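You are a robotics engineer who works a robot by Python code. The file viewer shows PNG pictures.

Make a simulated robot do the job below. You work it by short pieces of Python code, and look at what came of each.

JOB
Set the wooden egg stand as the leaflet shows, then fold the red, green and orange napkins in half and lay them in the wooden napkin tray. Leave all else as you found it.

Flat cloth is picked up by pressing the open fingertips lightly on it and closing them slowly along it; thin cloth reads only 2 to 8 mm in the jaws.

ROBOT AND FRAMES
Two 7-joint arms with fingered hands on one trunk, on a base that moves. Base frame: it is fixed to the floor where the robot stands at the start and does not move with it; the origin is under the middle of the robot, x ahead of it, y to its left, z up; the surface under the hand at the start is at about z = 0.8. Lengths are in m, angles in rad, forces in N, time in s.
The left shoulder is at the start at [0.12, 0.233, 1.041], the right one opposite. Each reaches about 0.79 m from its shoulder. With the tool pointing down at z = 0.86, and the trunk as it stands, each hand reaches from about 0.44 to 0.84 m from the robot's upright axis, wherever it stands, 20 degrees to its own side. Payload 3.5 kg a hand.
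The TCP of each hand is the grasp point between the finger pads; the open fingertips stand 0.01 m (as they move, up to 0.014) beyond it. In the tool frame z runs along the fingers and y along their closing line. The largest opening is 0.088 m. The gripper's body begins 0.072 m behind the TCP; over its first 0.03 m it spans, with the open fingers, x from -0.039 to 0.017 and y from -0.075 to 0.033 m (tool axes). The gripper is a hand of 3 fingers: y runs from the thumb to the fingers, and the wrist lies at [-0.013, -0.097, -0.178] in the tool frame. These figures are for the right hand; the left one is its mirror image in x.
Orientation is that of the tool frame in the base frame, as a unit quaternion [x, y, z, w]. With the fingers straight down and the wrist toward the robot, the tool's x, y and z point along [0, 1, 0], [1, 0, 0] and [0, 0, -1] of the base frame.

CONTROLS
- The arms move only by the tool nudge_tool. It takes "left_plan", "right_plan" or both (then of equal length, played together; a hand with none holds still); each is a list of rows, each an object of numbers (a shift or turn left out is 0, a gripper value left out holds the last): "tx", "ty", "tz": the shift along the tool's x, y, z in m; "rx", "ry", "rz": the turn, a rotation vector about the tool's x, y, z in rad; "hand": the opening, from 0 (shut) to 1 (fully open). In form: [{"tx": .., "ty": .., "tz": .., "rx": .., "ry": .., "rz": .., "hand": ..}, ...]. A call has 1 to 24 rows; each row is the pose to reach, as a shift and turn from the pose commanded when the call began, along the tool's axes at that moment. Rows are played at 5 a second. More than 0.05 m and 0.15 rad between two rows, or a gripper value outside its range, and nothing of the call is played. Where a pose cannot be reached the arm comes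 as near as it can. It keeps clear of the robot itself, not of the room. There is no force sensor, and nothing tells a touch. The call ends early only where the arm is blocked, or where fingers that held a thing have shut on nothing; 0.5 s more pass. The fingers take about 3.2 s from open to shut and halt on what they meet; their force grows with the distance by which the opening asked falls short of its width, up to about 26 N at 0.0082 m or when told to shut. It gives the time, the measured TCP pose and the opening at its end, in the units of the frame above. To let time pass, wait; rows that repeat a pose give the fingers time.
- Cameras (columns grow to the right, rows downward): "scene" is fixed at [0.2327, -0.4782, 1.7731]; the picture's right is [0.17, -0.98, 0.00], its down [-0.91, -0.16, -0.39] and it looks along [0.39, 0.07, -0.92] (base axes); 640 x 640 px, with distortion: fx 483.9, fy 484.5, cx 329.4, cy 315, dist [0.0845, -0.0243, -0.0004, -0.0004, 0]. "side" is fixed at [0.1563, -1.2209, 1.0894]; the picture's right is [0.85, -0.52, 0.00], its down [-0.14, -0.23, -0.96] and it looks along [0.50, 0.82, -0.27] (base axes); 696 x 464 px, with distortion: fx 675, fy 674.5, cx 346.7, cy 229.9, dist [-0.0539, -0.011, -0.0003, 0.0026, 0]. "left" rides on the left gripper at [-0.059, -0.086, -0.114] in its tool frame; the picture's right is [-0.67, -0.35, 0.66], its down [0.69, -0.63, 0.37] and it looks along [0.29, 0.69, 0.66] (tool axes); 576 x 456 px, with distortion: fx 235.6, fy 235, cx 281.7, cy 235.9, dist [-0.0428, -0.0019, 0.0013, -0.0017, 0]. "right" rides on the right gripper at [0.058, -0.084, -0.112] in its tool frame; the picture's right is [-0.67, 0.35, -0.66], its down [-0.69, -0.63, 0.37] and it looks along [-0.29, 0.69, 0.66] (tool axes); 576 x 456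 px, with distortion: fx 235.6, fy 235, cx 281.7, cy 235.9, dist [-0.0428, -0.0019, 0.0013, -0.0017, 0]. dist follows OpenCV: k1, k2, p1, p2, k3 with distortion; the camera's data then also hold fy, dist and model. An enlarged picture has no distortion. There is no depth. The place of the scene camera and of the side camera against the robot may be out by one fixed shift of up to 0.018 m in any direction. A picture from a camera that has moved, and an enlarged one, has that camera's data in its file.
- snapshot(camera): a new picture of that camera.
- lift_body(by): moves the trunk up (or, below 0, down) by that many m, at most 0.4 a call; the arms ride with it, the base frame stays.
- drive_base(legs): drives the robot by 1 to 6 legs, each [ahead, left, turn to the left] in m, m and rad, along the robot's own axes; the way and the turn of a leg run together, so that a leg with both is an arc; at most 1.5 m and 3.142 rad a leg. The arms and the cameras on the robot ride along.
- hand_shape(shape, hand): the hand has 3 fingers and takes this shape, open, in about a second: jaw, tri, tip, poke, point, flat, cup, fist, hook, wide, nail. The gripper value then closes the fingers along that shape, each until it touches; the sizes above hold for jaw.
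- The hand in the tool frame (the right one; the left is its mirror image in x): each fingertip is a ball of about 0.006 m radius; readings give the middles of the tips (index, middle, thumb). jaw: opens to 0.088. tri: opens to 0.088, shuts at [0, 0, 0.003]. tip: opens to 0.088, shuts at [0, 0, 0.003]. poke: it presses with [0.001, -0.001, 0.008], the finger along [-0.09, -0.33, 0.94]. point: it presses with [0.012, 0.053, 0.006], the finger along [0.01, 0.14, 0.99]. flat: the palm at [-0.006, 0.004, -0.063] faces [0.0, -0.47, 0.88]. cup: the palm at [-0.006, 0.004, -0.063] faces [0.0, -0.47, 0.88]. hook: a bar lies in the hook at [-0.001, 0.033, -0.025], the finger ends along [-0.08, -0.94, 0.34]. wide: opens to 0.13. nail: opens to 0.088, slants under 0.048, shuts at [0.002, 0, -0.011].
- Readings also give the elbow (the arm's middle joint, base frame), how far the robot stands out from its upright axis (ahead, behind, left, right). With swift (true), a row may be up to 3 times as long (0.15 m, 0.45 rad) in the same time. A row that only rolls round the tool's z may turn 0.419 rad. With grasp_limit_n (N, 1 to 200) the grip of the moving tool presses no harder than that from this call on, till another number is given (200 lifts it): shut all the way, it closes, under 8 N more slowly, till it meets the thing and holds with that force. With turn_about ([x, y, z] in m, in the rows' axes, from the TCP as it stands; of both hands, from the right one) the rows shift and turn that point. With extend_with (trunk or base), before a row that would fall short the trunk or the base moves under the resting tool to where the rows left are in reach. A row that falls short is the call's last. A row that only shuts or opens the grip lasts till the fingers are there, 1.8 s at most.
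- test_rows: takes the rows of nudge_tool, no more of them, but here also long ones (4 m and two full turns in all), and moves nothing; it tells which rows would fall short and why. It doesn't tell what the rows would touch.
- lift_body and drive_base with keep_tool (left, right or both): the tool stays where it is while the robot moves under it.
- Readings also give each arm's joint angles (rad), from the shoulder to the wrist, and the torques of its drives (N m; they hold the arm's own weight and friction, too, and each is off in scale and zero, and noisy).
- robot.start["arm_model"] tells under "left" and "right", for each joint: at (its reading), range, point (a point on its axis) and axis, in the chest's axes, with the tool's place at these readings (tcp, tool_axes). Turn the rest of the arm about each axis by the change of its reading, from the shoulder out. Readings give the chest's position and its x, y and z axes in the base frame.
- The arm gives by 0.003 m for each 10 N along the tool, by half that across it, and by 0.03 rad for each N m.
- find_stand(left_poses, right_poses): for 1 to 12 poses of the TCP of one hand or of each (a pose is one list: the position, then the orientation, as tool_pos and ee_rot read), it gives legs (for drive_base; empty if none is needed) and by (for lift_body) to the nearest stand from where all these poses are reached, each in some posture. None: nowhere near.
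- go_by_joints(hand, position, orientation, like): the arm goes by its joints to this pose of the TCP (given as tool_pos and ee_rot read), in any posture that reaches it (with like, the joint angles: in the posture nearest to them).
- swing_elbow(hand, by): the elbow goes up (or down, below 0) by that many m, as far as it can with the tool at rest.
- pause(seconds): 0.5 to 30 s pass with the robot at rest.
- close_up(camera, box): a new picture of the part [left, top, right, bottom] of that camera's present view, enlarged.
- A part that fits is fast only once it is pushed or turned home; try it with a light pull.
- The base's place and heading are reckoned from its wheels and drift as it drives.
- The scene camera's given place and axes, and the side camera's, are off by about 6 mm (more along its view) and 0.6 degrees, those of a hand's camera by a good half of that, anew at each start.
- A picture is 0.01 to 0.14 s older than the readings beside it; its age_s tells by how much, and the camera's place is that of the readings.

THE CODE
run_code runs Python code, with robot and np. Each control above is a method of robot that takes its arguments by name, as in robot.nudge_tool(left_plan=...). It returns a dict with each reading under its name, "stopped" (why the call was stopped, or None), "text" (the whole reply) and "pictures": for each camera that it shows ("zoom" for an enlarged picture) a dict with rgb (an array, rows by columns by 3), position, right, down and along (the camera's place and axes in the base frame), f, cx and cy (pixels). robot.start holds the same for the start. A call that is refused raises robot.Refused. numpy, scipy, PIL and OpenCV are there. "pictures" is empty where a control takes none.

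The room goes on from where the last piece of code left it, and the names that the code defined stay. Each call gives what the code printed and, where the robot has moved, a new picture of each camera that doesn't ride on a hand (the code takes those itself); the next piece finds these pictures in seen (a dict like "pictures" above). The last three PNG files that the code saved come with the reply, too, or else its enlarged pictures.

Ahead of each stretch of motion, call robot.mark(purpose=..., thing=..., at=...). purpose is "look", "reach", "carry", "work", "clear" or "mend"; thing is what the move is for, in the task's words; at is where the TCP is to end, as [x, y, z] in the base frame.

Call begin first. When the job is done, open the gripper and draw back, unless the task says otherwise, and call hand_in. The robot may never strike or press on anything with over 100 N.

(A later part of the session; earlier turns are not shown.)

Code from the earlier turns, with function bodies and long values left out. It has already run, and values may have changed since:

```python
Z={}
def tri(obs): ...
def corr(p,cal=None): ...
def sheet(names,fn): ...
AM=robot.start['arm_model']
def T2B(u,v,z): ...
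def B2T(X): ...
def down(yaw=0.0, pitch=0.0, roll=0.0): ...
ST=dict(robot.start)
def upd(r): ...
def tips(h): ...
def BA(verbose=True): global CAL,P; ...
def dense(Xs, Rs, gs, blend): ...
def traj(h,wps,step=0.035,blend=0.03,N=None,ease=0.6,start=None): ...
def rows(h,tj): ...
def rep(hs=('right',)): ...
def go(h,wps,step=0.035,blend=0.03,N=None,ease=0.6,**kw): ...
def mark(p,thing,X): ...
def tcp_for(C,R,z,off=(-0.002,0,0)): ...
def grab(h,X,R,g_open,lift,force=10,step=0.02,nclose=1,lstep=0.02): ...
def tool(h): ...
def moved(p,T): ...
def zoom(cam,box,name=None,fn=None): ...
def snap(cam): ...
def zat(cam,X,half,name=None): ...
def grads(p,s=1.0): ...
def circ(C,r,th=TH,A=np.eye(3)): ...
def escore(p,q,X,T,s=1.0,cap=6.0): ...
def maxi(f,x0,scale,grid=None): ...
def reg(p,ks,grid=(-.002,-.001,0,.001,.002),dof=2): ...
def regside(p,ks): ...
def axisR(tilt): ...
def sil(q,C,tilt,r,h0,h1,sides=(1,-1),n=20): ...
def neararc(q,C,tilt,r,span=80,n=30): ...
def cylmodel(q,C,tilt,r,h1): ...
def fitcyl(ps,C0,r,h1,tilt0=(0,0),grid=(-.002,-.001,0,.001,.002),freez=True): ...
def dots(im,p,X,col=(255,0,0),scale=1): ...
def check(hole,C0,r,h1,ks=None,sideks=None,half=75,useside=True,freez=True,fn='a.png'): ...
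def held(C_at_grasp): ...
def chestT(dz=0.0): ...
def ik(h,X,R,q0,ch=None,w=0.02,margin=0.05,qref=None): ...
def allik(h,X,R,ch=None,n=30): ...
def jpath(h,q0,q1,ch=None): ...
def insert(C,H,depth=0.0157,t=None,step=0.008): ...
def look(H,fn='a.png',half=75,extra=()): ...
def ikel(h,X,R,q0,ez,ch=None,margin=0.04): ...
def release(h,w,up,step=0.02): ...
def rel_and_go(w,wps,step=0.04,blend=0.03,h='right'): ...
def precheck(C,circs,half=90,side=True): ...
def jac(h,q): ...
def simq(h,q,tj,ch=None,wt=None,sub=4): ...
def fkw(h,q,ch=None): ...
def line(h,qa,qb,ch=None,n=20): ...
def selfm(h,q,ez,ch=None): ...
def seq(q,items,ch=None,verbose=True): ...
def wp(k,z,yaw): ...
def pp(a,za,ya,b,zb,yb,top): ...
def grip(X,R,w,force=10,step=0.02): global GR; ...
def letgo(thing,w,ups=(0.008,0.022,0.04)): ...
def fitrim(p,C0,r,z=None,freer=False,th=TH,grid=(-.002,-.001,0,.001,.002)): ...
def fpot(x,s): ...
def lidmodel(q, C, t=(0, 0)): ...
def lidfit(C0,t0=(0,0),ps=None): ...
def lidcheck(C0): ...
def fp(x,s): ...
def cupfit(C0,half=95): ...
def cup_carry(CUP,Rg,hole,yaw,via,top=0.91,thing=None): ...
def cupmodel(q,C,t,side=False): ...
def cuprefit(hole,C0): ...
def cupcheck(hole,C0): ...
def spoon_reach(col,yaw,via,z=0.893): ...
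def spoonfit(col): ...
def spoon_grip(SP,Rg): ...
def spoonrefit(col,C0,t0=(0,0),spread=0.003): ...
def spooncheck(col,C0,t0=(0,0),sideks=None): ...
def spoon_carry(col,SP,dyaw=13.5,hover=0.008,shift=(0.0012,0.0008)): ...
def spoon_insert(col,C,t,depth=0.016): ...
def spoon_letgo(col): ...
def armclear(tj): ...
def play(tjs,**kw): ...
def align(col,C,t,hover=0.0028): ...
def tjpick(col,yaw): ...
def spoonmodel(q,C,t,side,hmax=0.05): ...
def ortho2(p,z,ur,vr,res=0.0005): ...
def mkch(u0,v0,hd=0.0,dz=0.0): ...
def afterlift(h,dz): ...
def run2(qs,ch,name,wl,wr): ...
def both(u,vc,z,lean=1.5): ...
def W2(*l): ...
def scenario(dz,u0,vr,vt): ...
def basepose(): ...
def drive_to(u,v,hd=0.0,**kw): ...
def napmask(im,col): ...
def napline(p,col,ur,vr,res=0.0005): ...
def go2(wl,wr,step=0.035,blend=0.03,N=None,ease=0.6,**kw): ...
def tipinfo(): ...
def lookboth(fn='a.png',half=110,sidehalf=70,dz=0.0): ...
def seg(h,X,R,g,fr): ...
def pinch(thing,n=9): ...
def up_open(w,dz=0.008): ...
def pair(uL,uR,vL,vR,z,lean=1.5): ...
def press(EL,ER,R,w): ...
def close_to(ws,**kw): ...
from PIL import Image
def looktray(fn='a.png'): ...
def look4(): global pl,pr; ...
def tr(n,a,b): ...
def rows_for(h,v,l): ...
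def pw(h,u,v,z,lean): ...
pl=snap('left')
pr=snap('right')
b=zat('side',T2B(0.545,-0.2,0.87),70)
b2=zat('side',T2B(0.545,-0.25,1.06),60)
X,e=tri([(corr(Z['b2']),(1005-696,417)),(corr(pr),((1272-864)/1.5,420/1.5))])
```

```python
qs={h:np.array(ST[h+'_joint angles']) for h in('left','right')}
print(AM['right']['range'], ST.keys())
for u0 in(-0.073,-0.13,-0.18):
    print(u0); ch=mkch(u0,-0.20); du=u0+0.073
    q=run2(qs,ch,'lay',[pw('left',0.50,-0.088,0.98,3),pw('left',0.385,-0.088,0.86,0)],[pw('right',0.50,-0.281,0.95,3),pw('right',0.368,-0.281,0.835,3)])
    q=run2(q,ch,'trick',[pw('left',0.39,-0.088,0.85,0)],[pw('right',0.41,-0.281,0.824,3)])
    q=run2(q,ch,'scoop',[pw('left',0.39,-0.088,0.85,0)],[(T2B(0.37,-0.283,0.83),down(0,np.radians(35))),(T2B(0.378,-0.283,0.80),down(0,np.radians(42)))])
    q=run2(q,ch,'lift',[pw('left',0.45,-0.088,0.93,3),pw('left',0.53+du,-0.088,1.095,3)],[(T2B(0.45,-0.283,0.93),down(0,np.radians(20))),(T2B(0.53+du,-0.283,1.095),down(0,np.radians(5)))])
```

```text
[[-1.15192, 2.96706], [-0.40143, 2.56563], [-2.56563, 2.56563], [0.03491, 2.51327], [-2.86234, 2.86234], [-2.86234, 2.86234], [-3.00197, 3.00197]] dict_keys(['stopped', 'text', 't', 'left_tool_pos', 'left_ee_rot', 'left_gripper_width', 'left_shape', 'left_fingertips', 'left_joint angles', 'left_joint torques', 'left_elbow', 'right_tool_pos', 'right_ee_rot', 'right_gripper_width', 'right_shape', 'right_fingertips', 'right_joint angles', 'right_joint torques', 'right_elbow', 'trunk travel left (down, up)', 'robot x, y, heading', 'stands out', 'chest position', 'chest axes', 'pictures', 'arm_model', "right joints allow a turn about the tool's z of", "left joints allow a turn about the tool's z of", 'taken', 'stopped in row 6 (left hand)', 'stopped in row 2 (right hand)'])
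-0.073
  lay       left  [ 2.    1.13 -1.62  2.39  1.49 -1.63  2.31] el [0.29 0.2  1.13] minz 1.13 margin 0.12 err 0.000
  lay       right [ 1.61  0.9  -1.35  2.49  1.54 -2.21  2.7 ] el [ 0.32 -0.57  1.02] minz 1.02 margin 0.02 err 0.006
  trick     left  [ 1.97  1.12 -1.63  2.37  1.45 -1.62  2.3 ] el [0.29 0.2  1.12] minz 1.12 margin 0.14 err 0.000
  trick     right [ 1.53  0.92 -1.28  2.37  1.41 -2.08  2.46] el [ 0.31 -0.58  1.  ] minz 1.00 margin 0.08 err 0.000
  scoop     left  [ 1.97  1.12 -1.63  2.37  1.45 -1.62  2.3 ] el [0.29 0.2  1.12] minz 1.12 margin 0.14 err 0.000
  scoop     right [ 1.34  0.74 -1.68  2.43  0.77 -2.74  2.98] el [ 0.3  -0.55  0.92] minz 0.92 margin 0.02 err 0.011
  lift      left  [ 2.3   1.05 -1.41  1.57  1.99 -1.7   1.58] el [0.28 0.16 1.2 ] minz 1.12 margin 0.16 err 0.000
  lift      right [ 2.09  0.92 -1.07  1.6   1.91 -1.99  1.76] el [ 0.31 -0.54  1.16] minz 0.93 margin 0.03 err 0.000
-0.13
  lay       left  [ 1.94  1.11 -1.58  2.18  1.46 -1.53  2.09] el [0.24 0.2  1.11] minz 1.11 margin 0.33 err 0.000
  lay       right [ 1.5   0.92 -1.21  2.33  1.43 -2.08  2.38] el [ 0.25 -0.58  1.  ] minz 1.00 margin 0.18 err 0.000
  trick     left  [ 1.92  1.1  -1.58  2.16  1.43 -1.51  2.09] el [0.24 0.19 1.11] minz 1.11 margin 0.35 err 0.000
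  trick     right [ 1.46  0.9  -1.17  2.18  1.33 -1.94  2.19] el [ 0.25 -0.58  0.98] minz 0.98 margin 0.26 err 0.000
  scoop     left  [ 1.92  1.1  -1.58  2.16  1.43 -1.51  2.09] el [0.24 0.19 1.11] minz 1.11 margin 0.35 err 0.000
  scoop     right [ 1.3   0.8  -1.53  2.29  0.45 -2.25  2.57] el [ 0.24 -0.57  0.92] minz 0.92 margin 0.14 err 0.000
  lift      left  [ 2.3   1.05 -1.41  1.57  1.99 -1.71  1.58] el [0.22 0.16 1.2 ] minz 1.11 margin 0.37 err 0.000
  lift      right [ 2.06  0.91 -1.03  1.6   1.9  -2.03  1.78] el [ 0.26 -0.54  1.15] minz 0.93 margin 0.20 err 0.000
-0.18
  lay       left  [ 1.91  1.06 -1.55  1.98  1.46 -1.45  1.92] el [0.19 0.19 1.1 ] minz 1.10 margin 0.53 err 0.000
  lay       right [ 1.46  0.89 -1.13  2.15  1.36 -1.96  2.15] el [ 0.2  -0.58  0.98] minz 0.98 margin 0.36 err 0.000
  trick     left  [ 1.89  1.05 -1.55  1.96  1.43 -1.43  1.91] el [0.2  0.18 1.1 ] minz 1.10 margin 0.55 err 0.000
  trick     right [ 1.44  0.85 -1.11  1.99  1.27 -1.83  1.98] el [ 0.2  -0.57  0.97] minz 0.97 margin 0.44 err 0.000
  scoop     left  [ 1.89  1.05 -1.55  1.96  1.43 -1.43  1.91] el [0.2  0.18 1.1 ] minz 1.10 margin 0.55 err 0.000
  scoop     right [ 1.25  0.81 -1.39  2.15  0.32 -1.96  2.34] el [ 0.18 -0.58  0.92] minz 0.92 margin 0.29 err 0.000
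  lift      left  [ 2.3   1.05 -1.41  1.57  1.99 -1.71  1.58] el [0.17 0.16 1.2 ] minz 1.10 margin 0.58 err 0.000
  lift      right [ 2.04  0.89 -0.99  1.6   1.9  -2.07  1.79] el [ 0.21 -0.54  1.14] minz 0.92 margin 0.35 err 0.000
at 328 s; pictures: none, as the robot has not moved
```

```python
mark('mend','green napkin',T2B(0.385,-0.284,0.816))
wl=[pw('left',0.540,-0.088,1.022,3),pw('left',0.49,-0.088,0.955,2),pw('left',0.452,-0.088,0.905,2)]
wr=[pw('right',0.540,-0.281,0.990,3),pw('right',0.49,-0.281,0.923,3),pw('right',0.447,-0.281,0.872,3)]
go2(wl,wr,step=0.028)
drive_to(-0.152,-0.20)
wl=[pw('left',0.372,-0.088,0.875,2),pw('left',0.378,-0.088,0.862,2),pw('left',0.385,-0.088,0.852,2)]
wr=[pw('right',0.366,-0.281,0.842,3),pw('right',0.374,-0.281,0.830,3),pw('right',0.400,-0.281,0.826,3)]
go2(wl,wr,step=0.012,blend=0.008)
def lookR(fn='a.png',X=None,hs=(90,110,50)):
    X=tool('right')[0] if X is None else X
    ps=[zat(cam,X,hf) for cam,hf in zip(('left','right','side'),hs)]; Z['lr']=ps
    sheet([p['rgb'] for p in ps],fn)
lookR(X=T2B(0.385,-0.28,0.805)); tipinfo()
```

```text
arm to spoon tops 0.457
left uvz [ 0.46   -0.0881  0.9075] yaw 0.0 tilt [ 0.039  0.001 -0.999] w 0.0 q [ 2.05  1.14 -1.56  2.18  1.56 -1.55  2.07] elbow [0.284 0.197 1.143]
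right uvz [ 0.4213 -0.2833  0.8623] yaw -0.2 tilt [ 0.057  0.003 -0.998] w 0.0072 q [ 1.59  0.95 -1.15  2.3   1.54 -2.07  2.33] elbow [ 0.313 -0.584  1.024]
stopped None t 330.4
base [-0.1491 -0.2023  0.    ] heading -0.2
left uvz [ 0.3822 -0.0902  0.9071] yaw -0.4 tilt [ 0.036  0.    -0.999] w 0.0 q [ 2.05  1.14 -1.56  2.18  1.56 -1.55  2.06] elbow [0.206 0.196 1.143]
right uvz [ 0.3425 -0.2852  0.8619] yaw -0.5 tilt [ 0.055  0.004 -0.998] w 0.0072 q [ 1.59  0.95 -1.15  2.29  1.54 -2.07  2.33] elbow [ 0.232 -0.585  1.024]
stopped None t 332.4
arm to spoon tops 0.518
left uvz [ 0.3917 -0.0881  0.8555] yaw 0.2 tilt [ 0.039  0.001 -0.999] w 0.0 q [ 1.93  1.09 -1.6   2.15  1.4  -1.51  2.1 ] elbow [0.22  0.193 1.111]
right uvz [ 0.3736 -0.284   0.8168] yaw 0.0 tilt [ 0.055  0.004 -0.998] w 0.0072 q [ 1.46  0.9  -1.16  2.17  1.32 -1.93  2.16] elbow [ 0.229 -0.583  0.987]
stopped None t 334.8
[(454, 576, 3), (454, 576, 3), (460, 696, 3)]
left [[0.3844, -0.0918, 0.8545], [0.3901, -0.0778, 0.8535], [0.3826, -0.0855, 0.8549]] 0.0
right [[0.4044, -0.2793, 0.8128], [0.3643, -0.2922, 0.818], [0.3938, -0.2813, 0.8247]] 0.0072
at 335 s; pictures: scene, side, a.png
```

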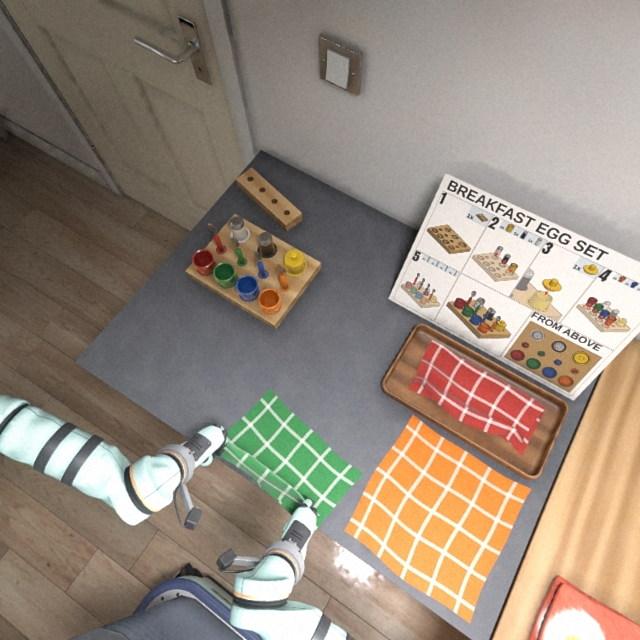

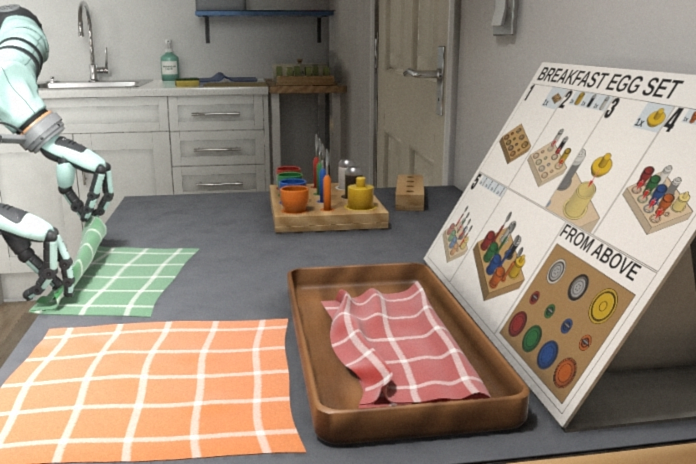

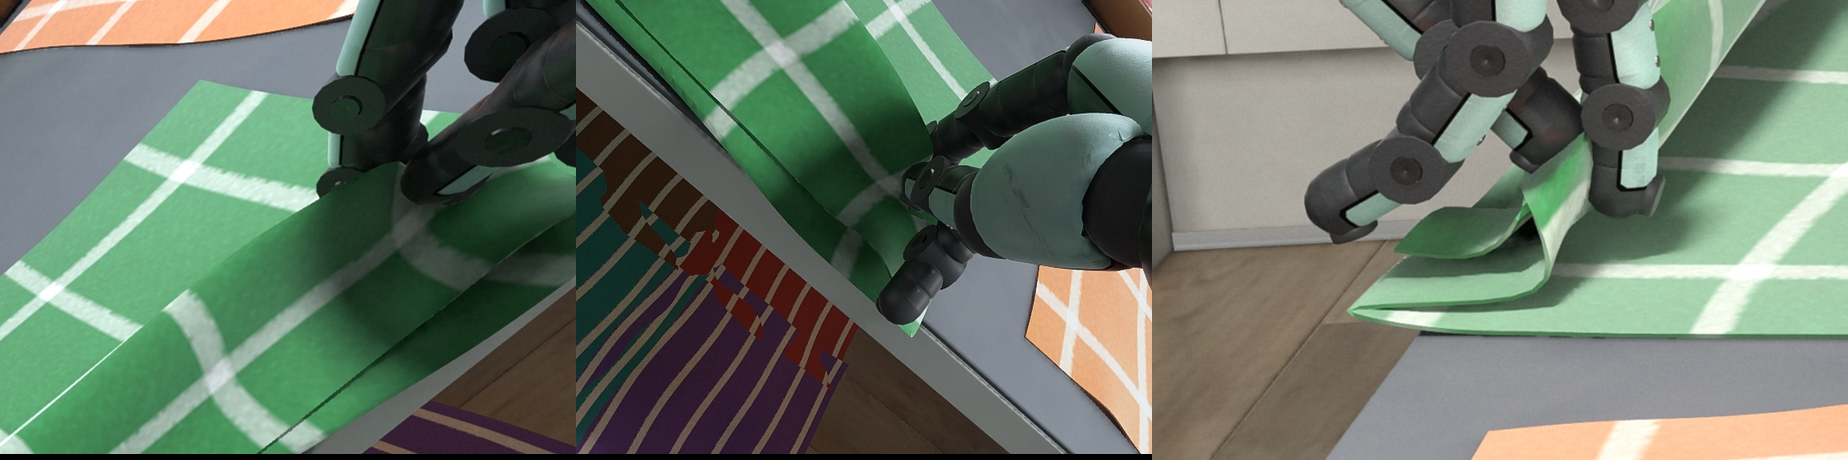

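```python
pl=snap('left'); pr=snap('right'); zg=zoom('scene',[195,370,385,560])
sheet([ortho2(zg,0.803,(0.34,0.58),(-0.36,-0.03),0.0004),ortho2(pl,0.803,(0.34,0.58),(-0.36,-0.03),0.0004)],'a.png')
sheet([np.array(Image.fromarray(pl['rgb']).resize((864,684))),np.array(Image.fromarray(pr['rgb']).resize((864,684)))],'b.png')
sheet([zoom('side',[10,190,220,330])['rgb']],'c.png')
```

```text
[(600, 825, 3), (600, 825, 3)]
[(684, 864, 3), (684, 864, 3)]
[(460, 696, 3)]
at 335 s; pictures: a.png, b.png, c.png
```

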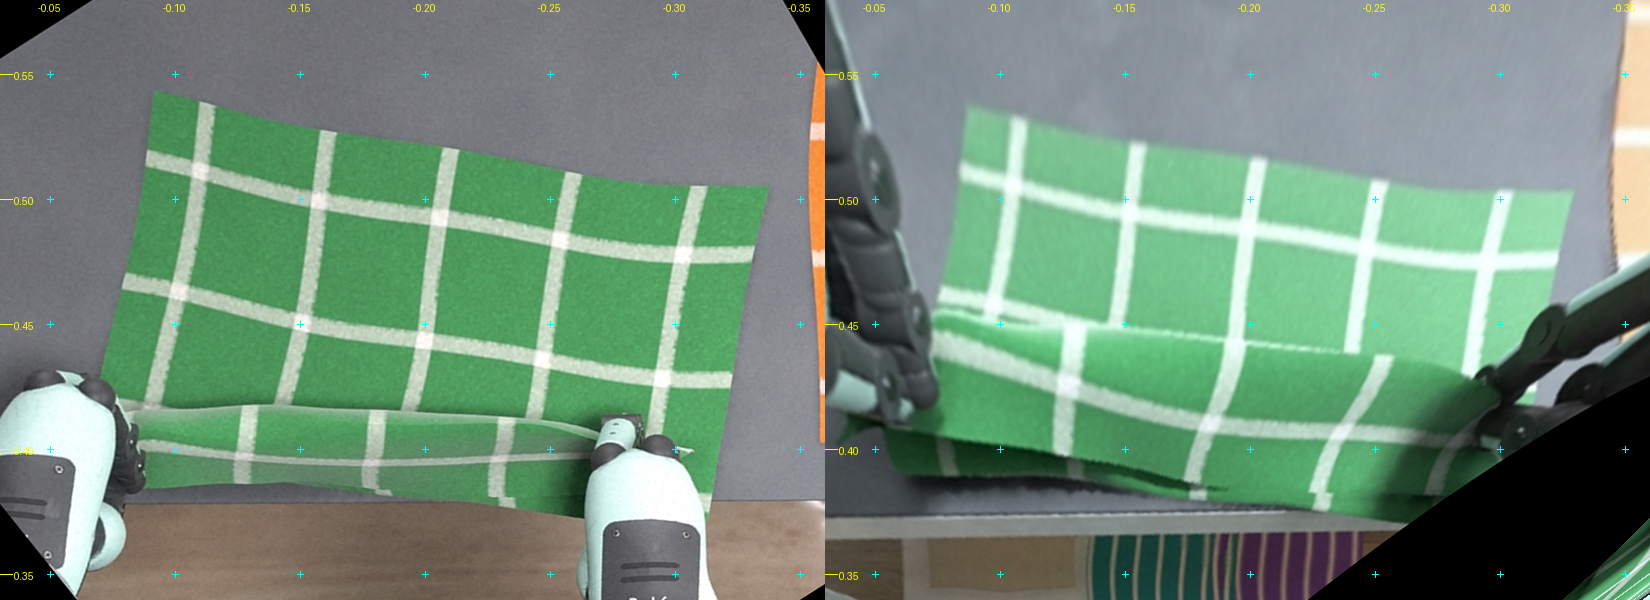

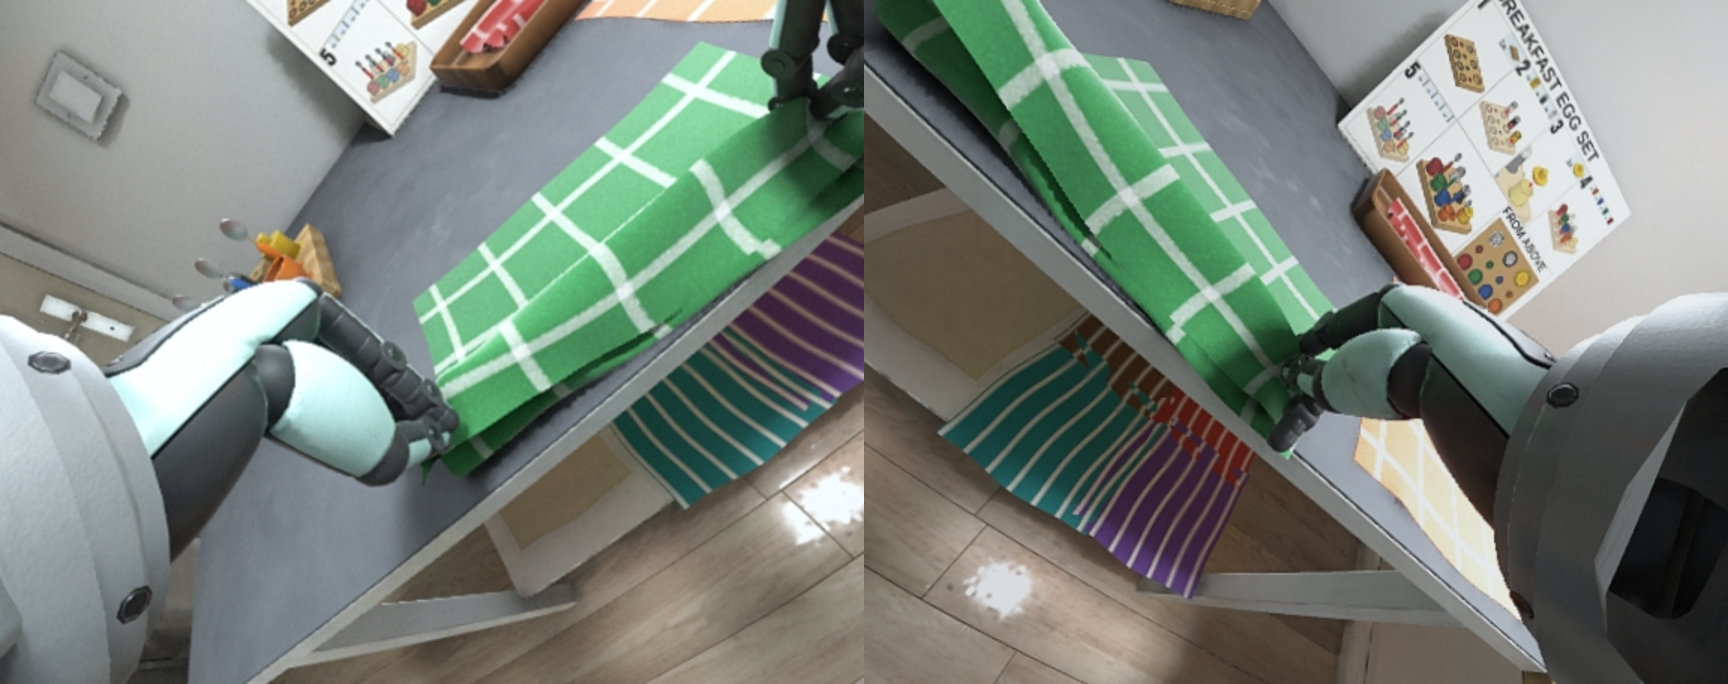

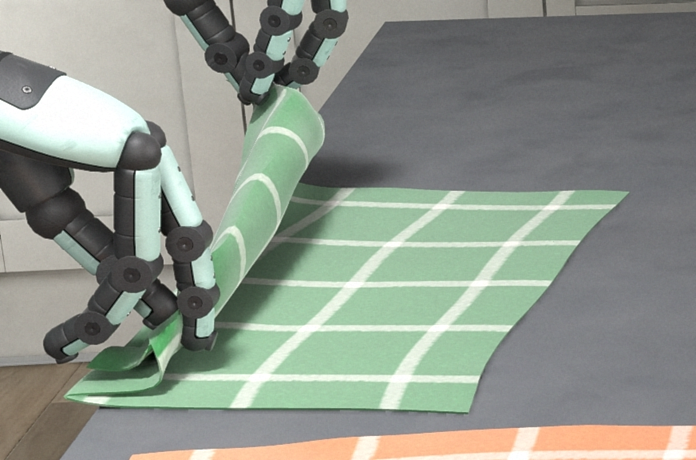

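```python
wl=[pw('left',0.43,-0.095,0.866,2),pw('left',0.49,-0.104,0.852,2),pw('left',0.520,-0.108,0.826,2)]
wr=[pw('right',0.414,-0.286,0.836,3),pw('right',0.434,-0.293,0.836,3),pw('right',0.446,-0.296,0.828,3)]
mark('work','green napkin',wl[-1][0])
go2(wl,wr,step=0.016,blend=0.015)
def lookG():
    global pl,pr
    pl=snap('left'); pr=snap('right'); zg=zoom('scene',[195,370,385,560]); Z['zg']=zg
    sheet([ortho2(zg,0.805,(0.34,0.58),(-0.36,-0.03),0.0004),zoom('side',[10,190,220,330])['rgb']],'a.png')
    sheet([np.array(Image.fromarray(pl['rgb']).resize((864,684))),np.array(Image.fromarray(pr['rgb']).resize((864,684)))],'b.png')
lookG()
```

```text
arm to spoon tops 0.489
left uvz [ 0.5271 -0.1093  0.8277] yaw -0.3 tilt [ 0.032  0.001 -1.   ] w 0.0 q [ 1.84  0.83 -1.55  1.52  1.37 -1.25  1.65] elbow [0.257 0.132 1.07 ]
right uvz [ 0.4201 -0.299   0.8184] yaw 0.1 tilt [ 0.052 -0.005 -0.999] w 0.0072 q [ 1.46  0.91 -1.12  2.01  1.29 -1.8   1.96] elbow [ 0.227 -0.586  0.987]
stopped None t 337.8
[(600, 825, 3), (460, 696, 3)]
[(684, 864, 3), (684, 864, 3)]
at 338 s; pictures: scene, side, a.png, b.png
```

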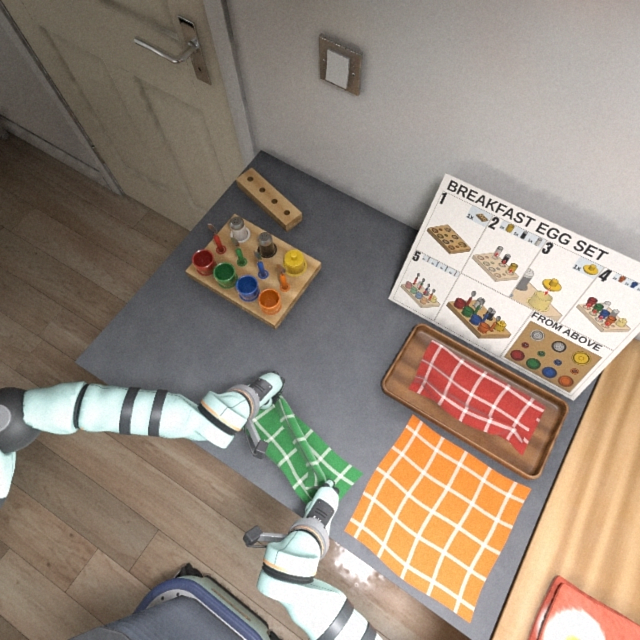

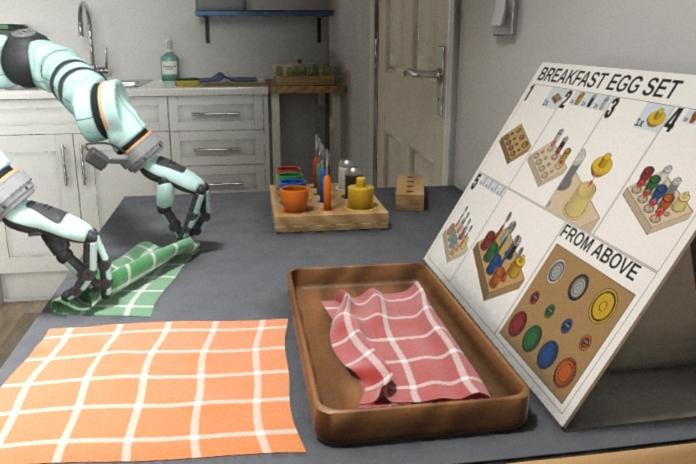

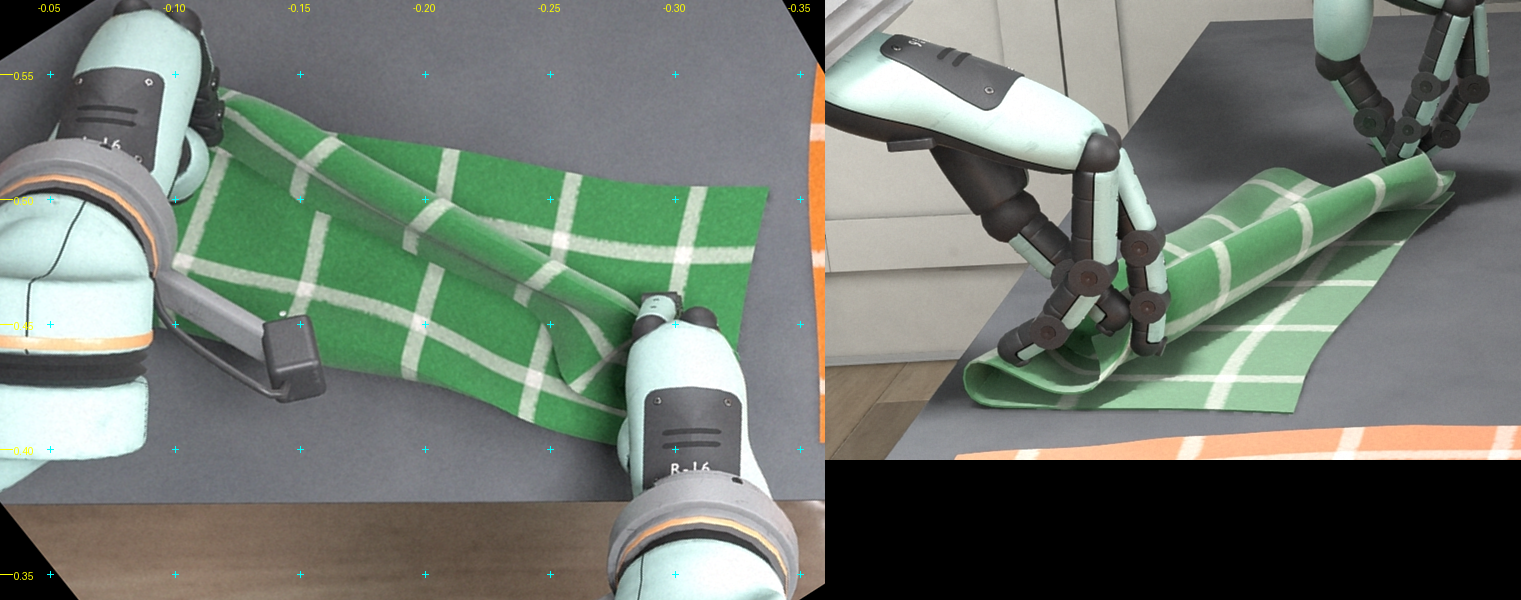

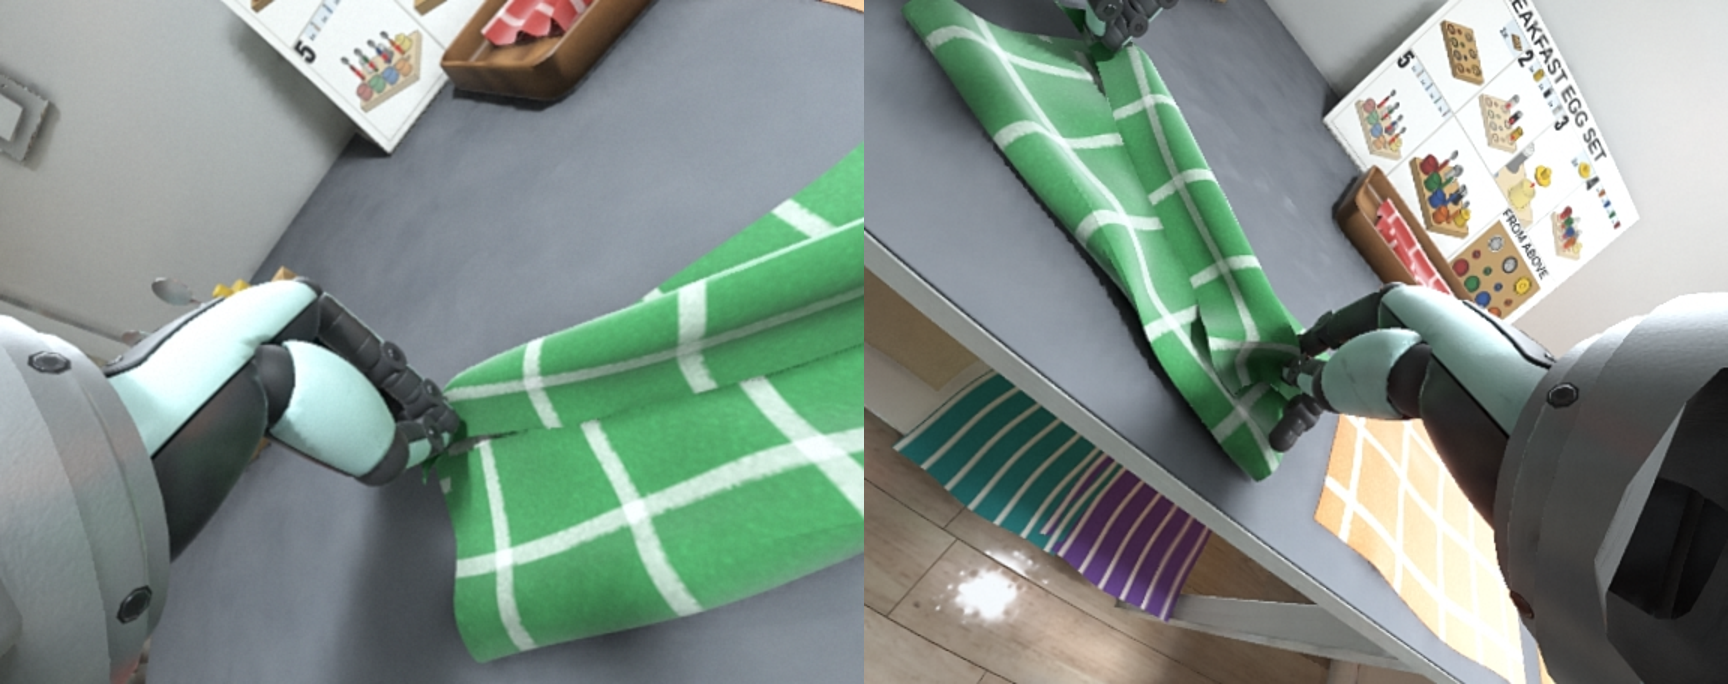

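```python
qs={h:np.array(ST[h+'_joint angles']) for h in('left','right')}
ch=chestT()
wl=[pw('left',0.47,-0.10,0.91,3),pw('left',0.40,-0.09,1.01,3),pw('left',0.352,-0.085,1.036,0),pw('left',0.345,-0.085,1.005,0)]
wr=[pw('right',0.43,-0.29,0.89,3),pw('right',0.39,-0.282,0.985,3),pw('right',0.352,-0.278,1.008,0),pw('right',0.345,-0.278,0.977,0)]
q=run2(qs,ch,'out',wl,wr)
q=run2(q,ch,'lay',[pw('left',0.40,-0.085,0.97,2),pw('left',0.54,-0.085,0.83,3)],[pw('right',0.40,-0.278,0.945,2),pw('right',0.535,-0.278,0.828,3)])
for th in (35,42):
    R=down(0,np.radians(th))
    q2=run2(q,ch,'scoop',*W2(both(0.47,-0.18,0.87,15),both(0.37,-0.18,0.83,th),both(0.365,-0.18,0.80,th),both(0.38,-0.18,0.80,th)))
    q2=run2(q2,ch,'lift',*W2(both(0.42,-0.18,0.93,20),both(0.48,-0.18,1.10,5)))
```

```text
out       left  [ 2.3   1.22 -1.5   2.15  1.95 -1.66  1.96] el [0.18 0.2  1.19] minz 1.08 margin 0.36 err 0.000
  out       right [ 1.92  1.04 -1.1   2.26  1.99 -2.09  2.33] el [ 0.23 -0.58  1.12] minz 0.99 margin 0.25 err 0.000
  lay       left  [ 1.82  0.85 -1.54  1.44  1.36 -1.19  1.55] el [0.26 0.14 1.06] minz 1.06 margin 0.38 err 0.000
  lay       right [ 1.5   0.74 -1.08  1.57  1.21 -1.59  1.64] el [ 0.25 -0.54  0.98] minz 0.98 margin 0.27 err 0.000
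  scoop     left  [ 1.56  0.97 -1.71  2.32  0.6  -2.03  2.65] el [0.23 0.19 1.  ] minz 1.00 margin 0.12 err 0.000
  scoop     right [ 1.24  0.81 -1.33  2.25  0.51 -2.07  2.34] el [ 0.21 -0.58  0.91] minz 0.91 margin 0.20 err 0.000
  lift      left  [ 2.25  1.03 -1.35  1.53  1.93 -1.71  1.54] el [0.21 0.16 1.19] minz 1.01 margin 0.17 err 0.000
  lift      right [ 1.96  0.78 -0.83  1.46  1.82 -2.17  1.72] el [ 0.26 -0.51  1.12] minz 0.92 margin 0.24 err 0.000
  scoop     left  [ 1.49  0.94 -1.73  2.3   0.47 -2.13  2.71] el [0.23 0.19 0.98] minz 0.97 margin 0.14 err 0.000
  scoop     right [ 1.21  0.79 -1.39  2.23  0.33 -2.09  2.37] el [ 0.2  -0.58  0.9 ] minz 0.89 margin 0.21 err 0.000
  lift      left  [ 2.24  1.03 -1.34  1.53  1.93 -1.72  1.55] el [0.21 0.16 1.19] minz 0.99 margin 0.16 err 0.000
  lift      right [ 1.95  0.76 -0.8   1.46  1.81 -2.2   1.73] el [ 0.26 -0.51  1.12] minz 0.91 margin 0.23 err 0.000
at 338 s; pictures: none, as the robot has not moved
```

```python
wl=[pw('left',0.47,-0.10,0.91,3),pw('left',0.40,-0.09,1.01,3),pw('left',0.352,-0.085,1.040,0),pw('left',0.343,-0.085,1.005,0)]
wr=[pw('right',0.43,-0.29,0.89,3),pw('right',0.39,-0.282,0.985,3),pw('right',0.352,-0.278,1.012,0),pw('right',0.343,-0.278,0.977,0)]
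mark('mend','green napkin',wr[-1][0])
go2(wl,wr,step=0.026,blend=0.02)
pl=snap('left'); pr=snap('right')
sheet([np.array(Image.fromarray(pl['rgb']).resize((864,684))),np.array(Image.fromarray(pr['rgb']).resize((864,684)))],'b.png')
sheet([zoom('side',[0,90,240,350])['rgb']],'a.png')
```

```text
arm to spoon tops 0.491
left uvz [ 0.3495 -0.0855  1.0073] yaw 0.2 tilt [ 0.002 -0.004 -1.   ] w 0.0 q [ 2.31  1.23 -1.5   2.17  1.96 -1.67  1.98] elbow [0.17  0.204 1.197]
right uvz [ 0.3166 -0.2806  0.9687] yaw 0.0 tilt [ 0.  0. -1.] w 0.0067 q [ 1.94  1.03 -1.1   2.27  2.   -2.1   2.35] elbow [ 0.225 -0.579  1.121]
stopped None t 342.0
[(684, 864, 3), (684, 864, 3)]
[(460, 696, 3)]
at 343 s; pictures: scene, side, b.png, a.png
```

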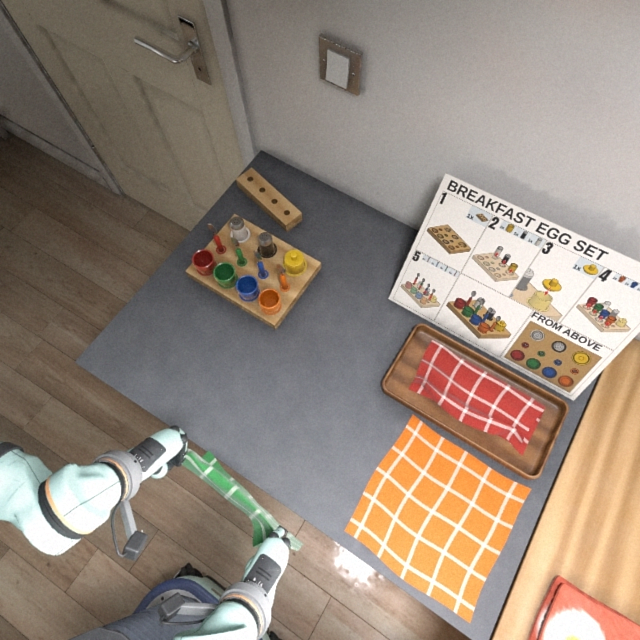

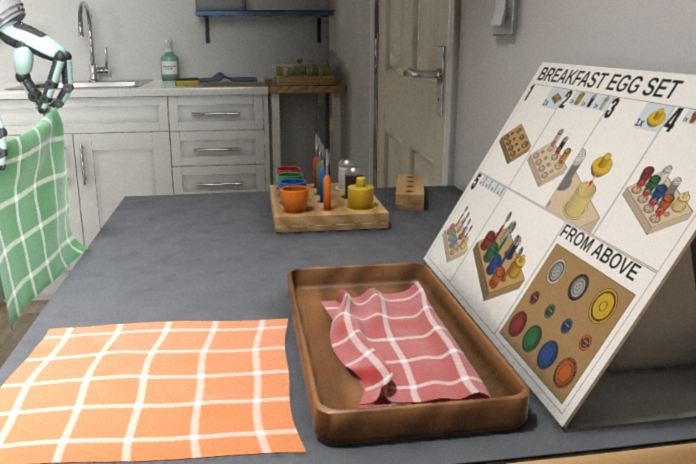

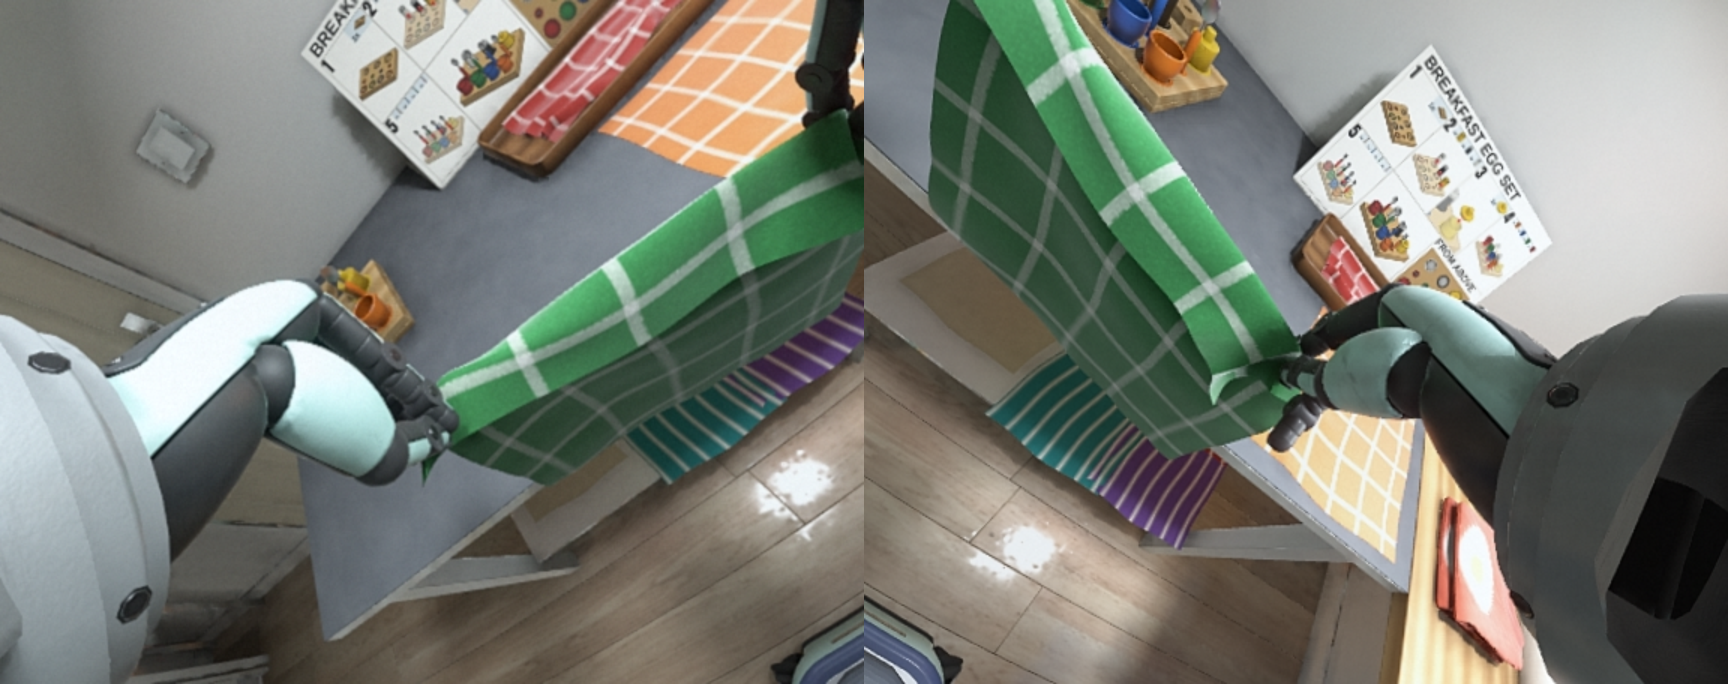

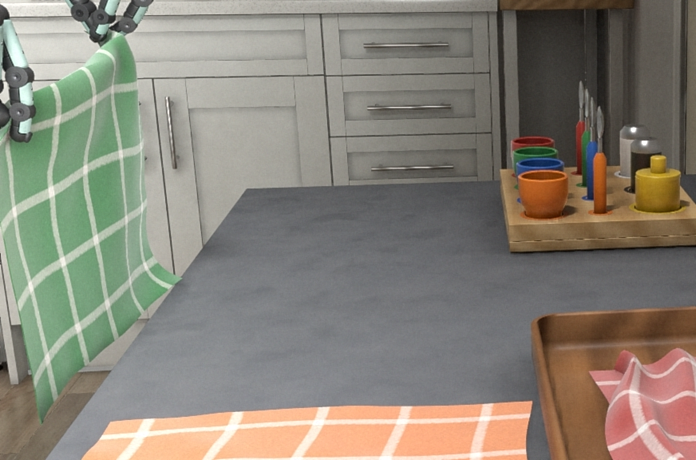

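```python
wl=[pw('left',0.329,-0.085,1.016,0),pw('left',0.330,-0.085,1.003,0)]
wr=[pw('right',0.341,-0.278,0.982,0),pw('right',0.343,-0.278,0.975,0)]
go2(wl,wr,step=0.008,blend=0.008)
pl=snap('left')
sheet([zoom('side',[0,90,240,350])['rgb'],pl['rgb']],'a.png')
```

```text
arm to spoon tops 0.592
left uvz [ 0.3378 -0.0853  1.005 ] yaw 0.2 tilt [-0.003  0.002 -1.   ] w 0.0 q [ 2.33  1.24 -1.5   2.21  1.98 -1.68  2.01] elbow [0.168 0.205 1.199]
right uvz [ 0.3173 -0.2814  0.9663] yaw 0.0 tilt [ 0.  0. -1.] w 0.0067 q [ 1.93  1.04 -1.1   2.27  1.99 -2.09  2.35] elbow [ 0.224 -0.581  1.119]
stopped None t 343.8
[(460, 696, 3), (456, 576, 3)]
at 345 s; pictures: scene, side, a.png
```

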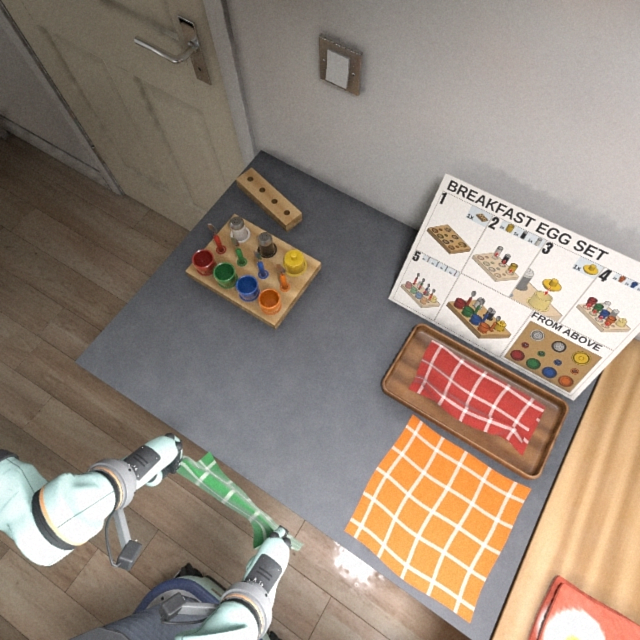

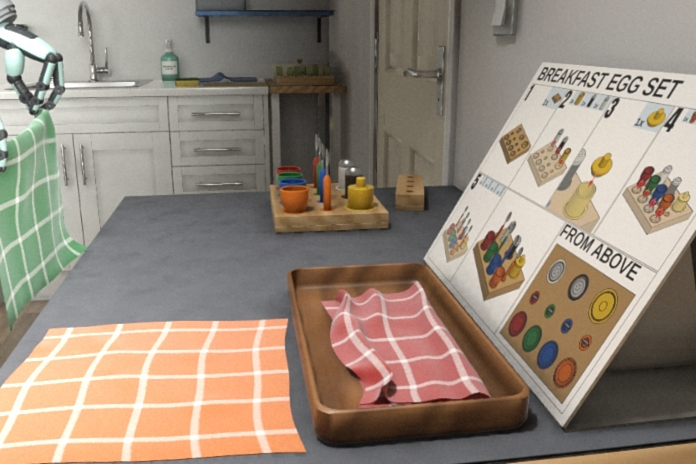

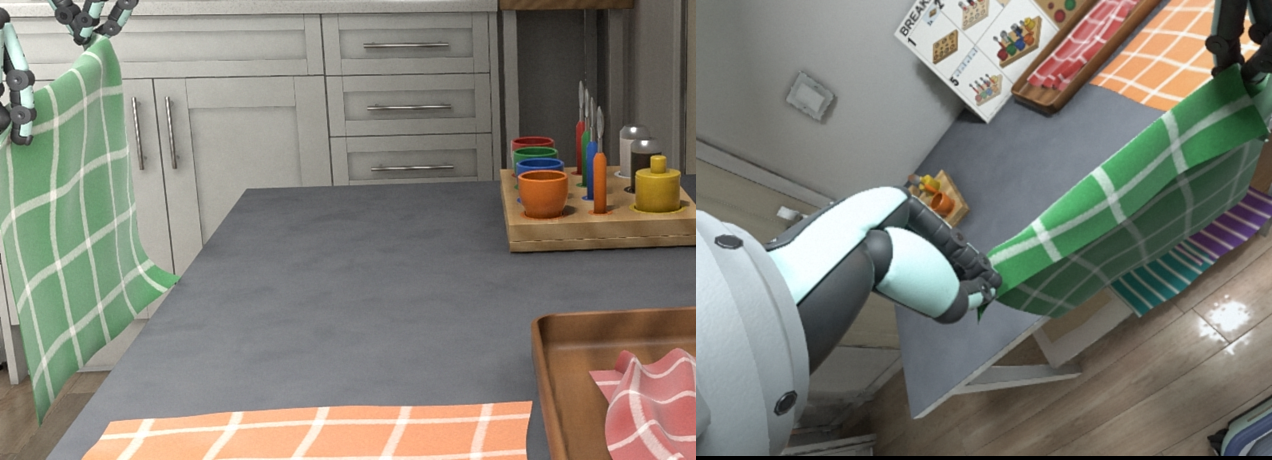

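```python
wl=[pw('left',0.316,-0.085,1.034,0),pw('left',0.318,-0.085,1.003,0)]
wr=[pw('right',0.338,-0.278,0.995,0),pw('right',0.340,-0.278,0.975,0)]
go2(wl,wr,step=0.012,blend=0.008)
pl=snap('left')
sheet([zoom('side',[0,90,240,350])['rgb'],pl['rgb']],'a.png')
```

```text
arm to spoon tops 0.593
left uvz [ 0.3244 -0.0852  1.005 ] yaw -0.4 tilt [-0.002  0.004 -1.   ] w 0.0 q [ 2.34  1.26 -1.5   2.26  1.99 -1.68  2.04] elbow [0.163 0.208 1.202]
right uvz [ 0.3126 -0.281   0.9665] yaw 0.0 tilt [ 0.  0. -1.] w 0.0067 q [ 1.95  1.04 -1.12  2.29  2.   -2.09  2.36] elbow [ 0.224 -0.58   1.123]
stopped None t 346.5
[(460, 696, 3), (456, 576, 3)]
at 348 s; pictures: scene, side, a.png
```

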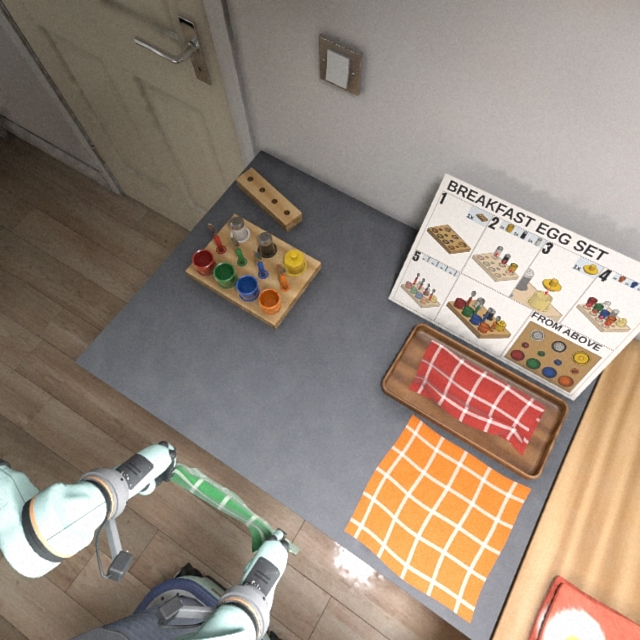

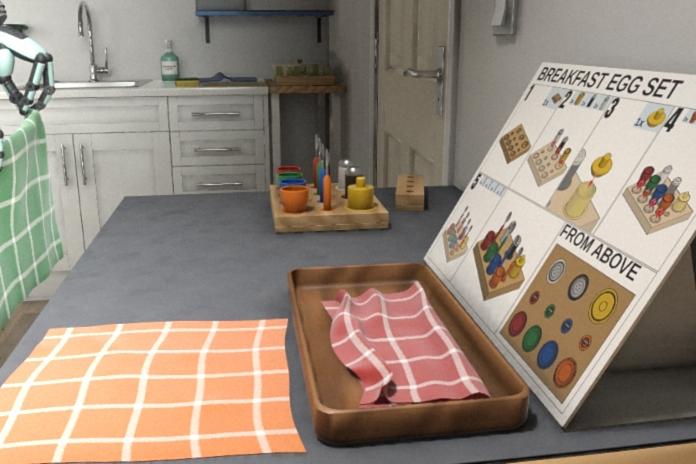

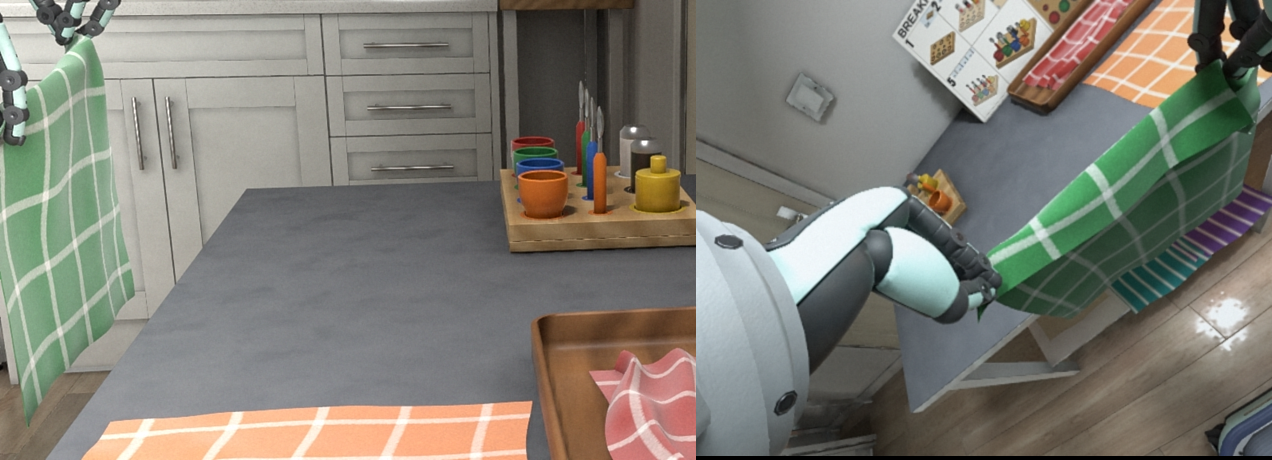

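```python
wl=[pw('left',0.372,-0.085,0.988,1),pw('left',0.44,-0.085,0.922,2),pw('left',0.505,-0.085,0.848,3),pw('left',0.522,-0.085,0.826,3)]
wr=[pw('right',0.385,-0.278,0.962,1),pw('right',0.45,-0.278,0.902,2),pw('right',0.512,-0.278,0.838,3),pw('right',0.527,-0.278,0.826,3)]
go2(wl,wr,step=0.022,blend=0.02)
def lookE(vr=(-0.34,-0.02),box=[195,370,385,560],sbox=[10,190,220,330]):
    zg=zoom('scene',box); Z['zg']=zg
    sheet([ortho2(zg,0.801,(0.33,0.60),vr,0.0004),zoom('side',sbox)['rgb']],'a.png')
lookE()
```

```text
arm to spoon tops 0.415
left uvz [ 0.5297 -0.0857  0.8296] yaw 0.2 tilt [ 0.058 -0.002 -0.998] w 0.0 q [ 1.81  0.9  -1.53  1.56  1.33 -1.23  1.64] elbow [0.249 0.152 1.067]
right uvz [ 0.5017 -0.2814  0.8163] yaw -0.4 tilt [ 0.048 -0.    -0.999] w 0.0067 q [ 1.5   0.75 -1.08  1.62  1.22 -1.63  1.69] elbow [ 0.248 -0.542  0.979]
stopped None t 351.5
[(675, 800, 3), (460, 696, 3)]
at 352 s; pictures: scene, side, a.png
```

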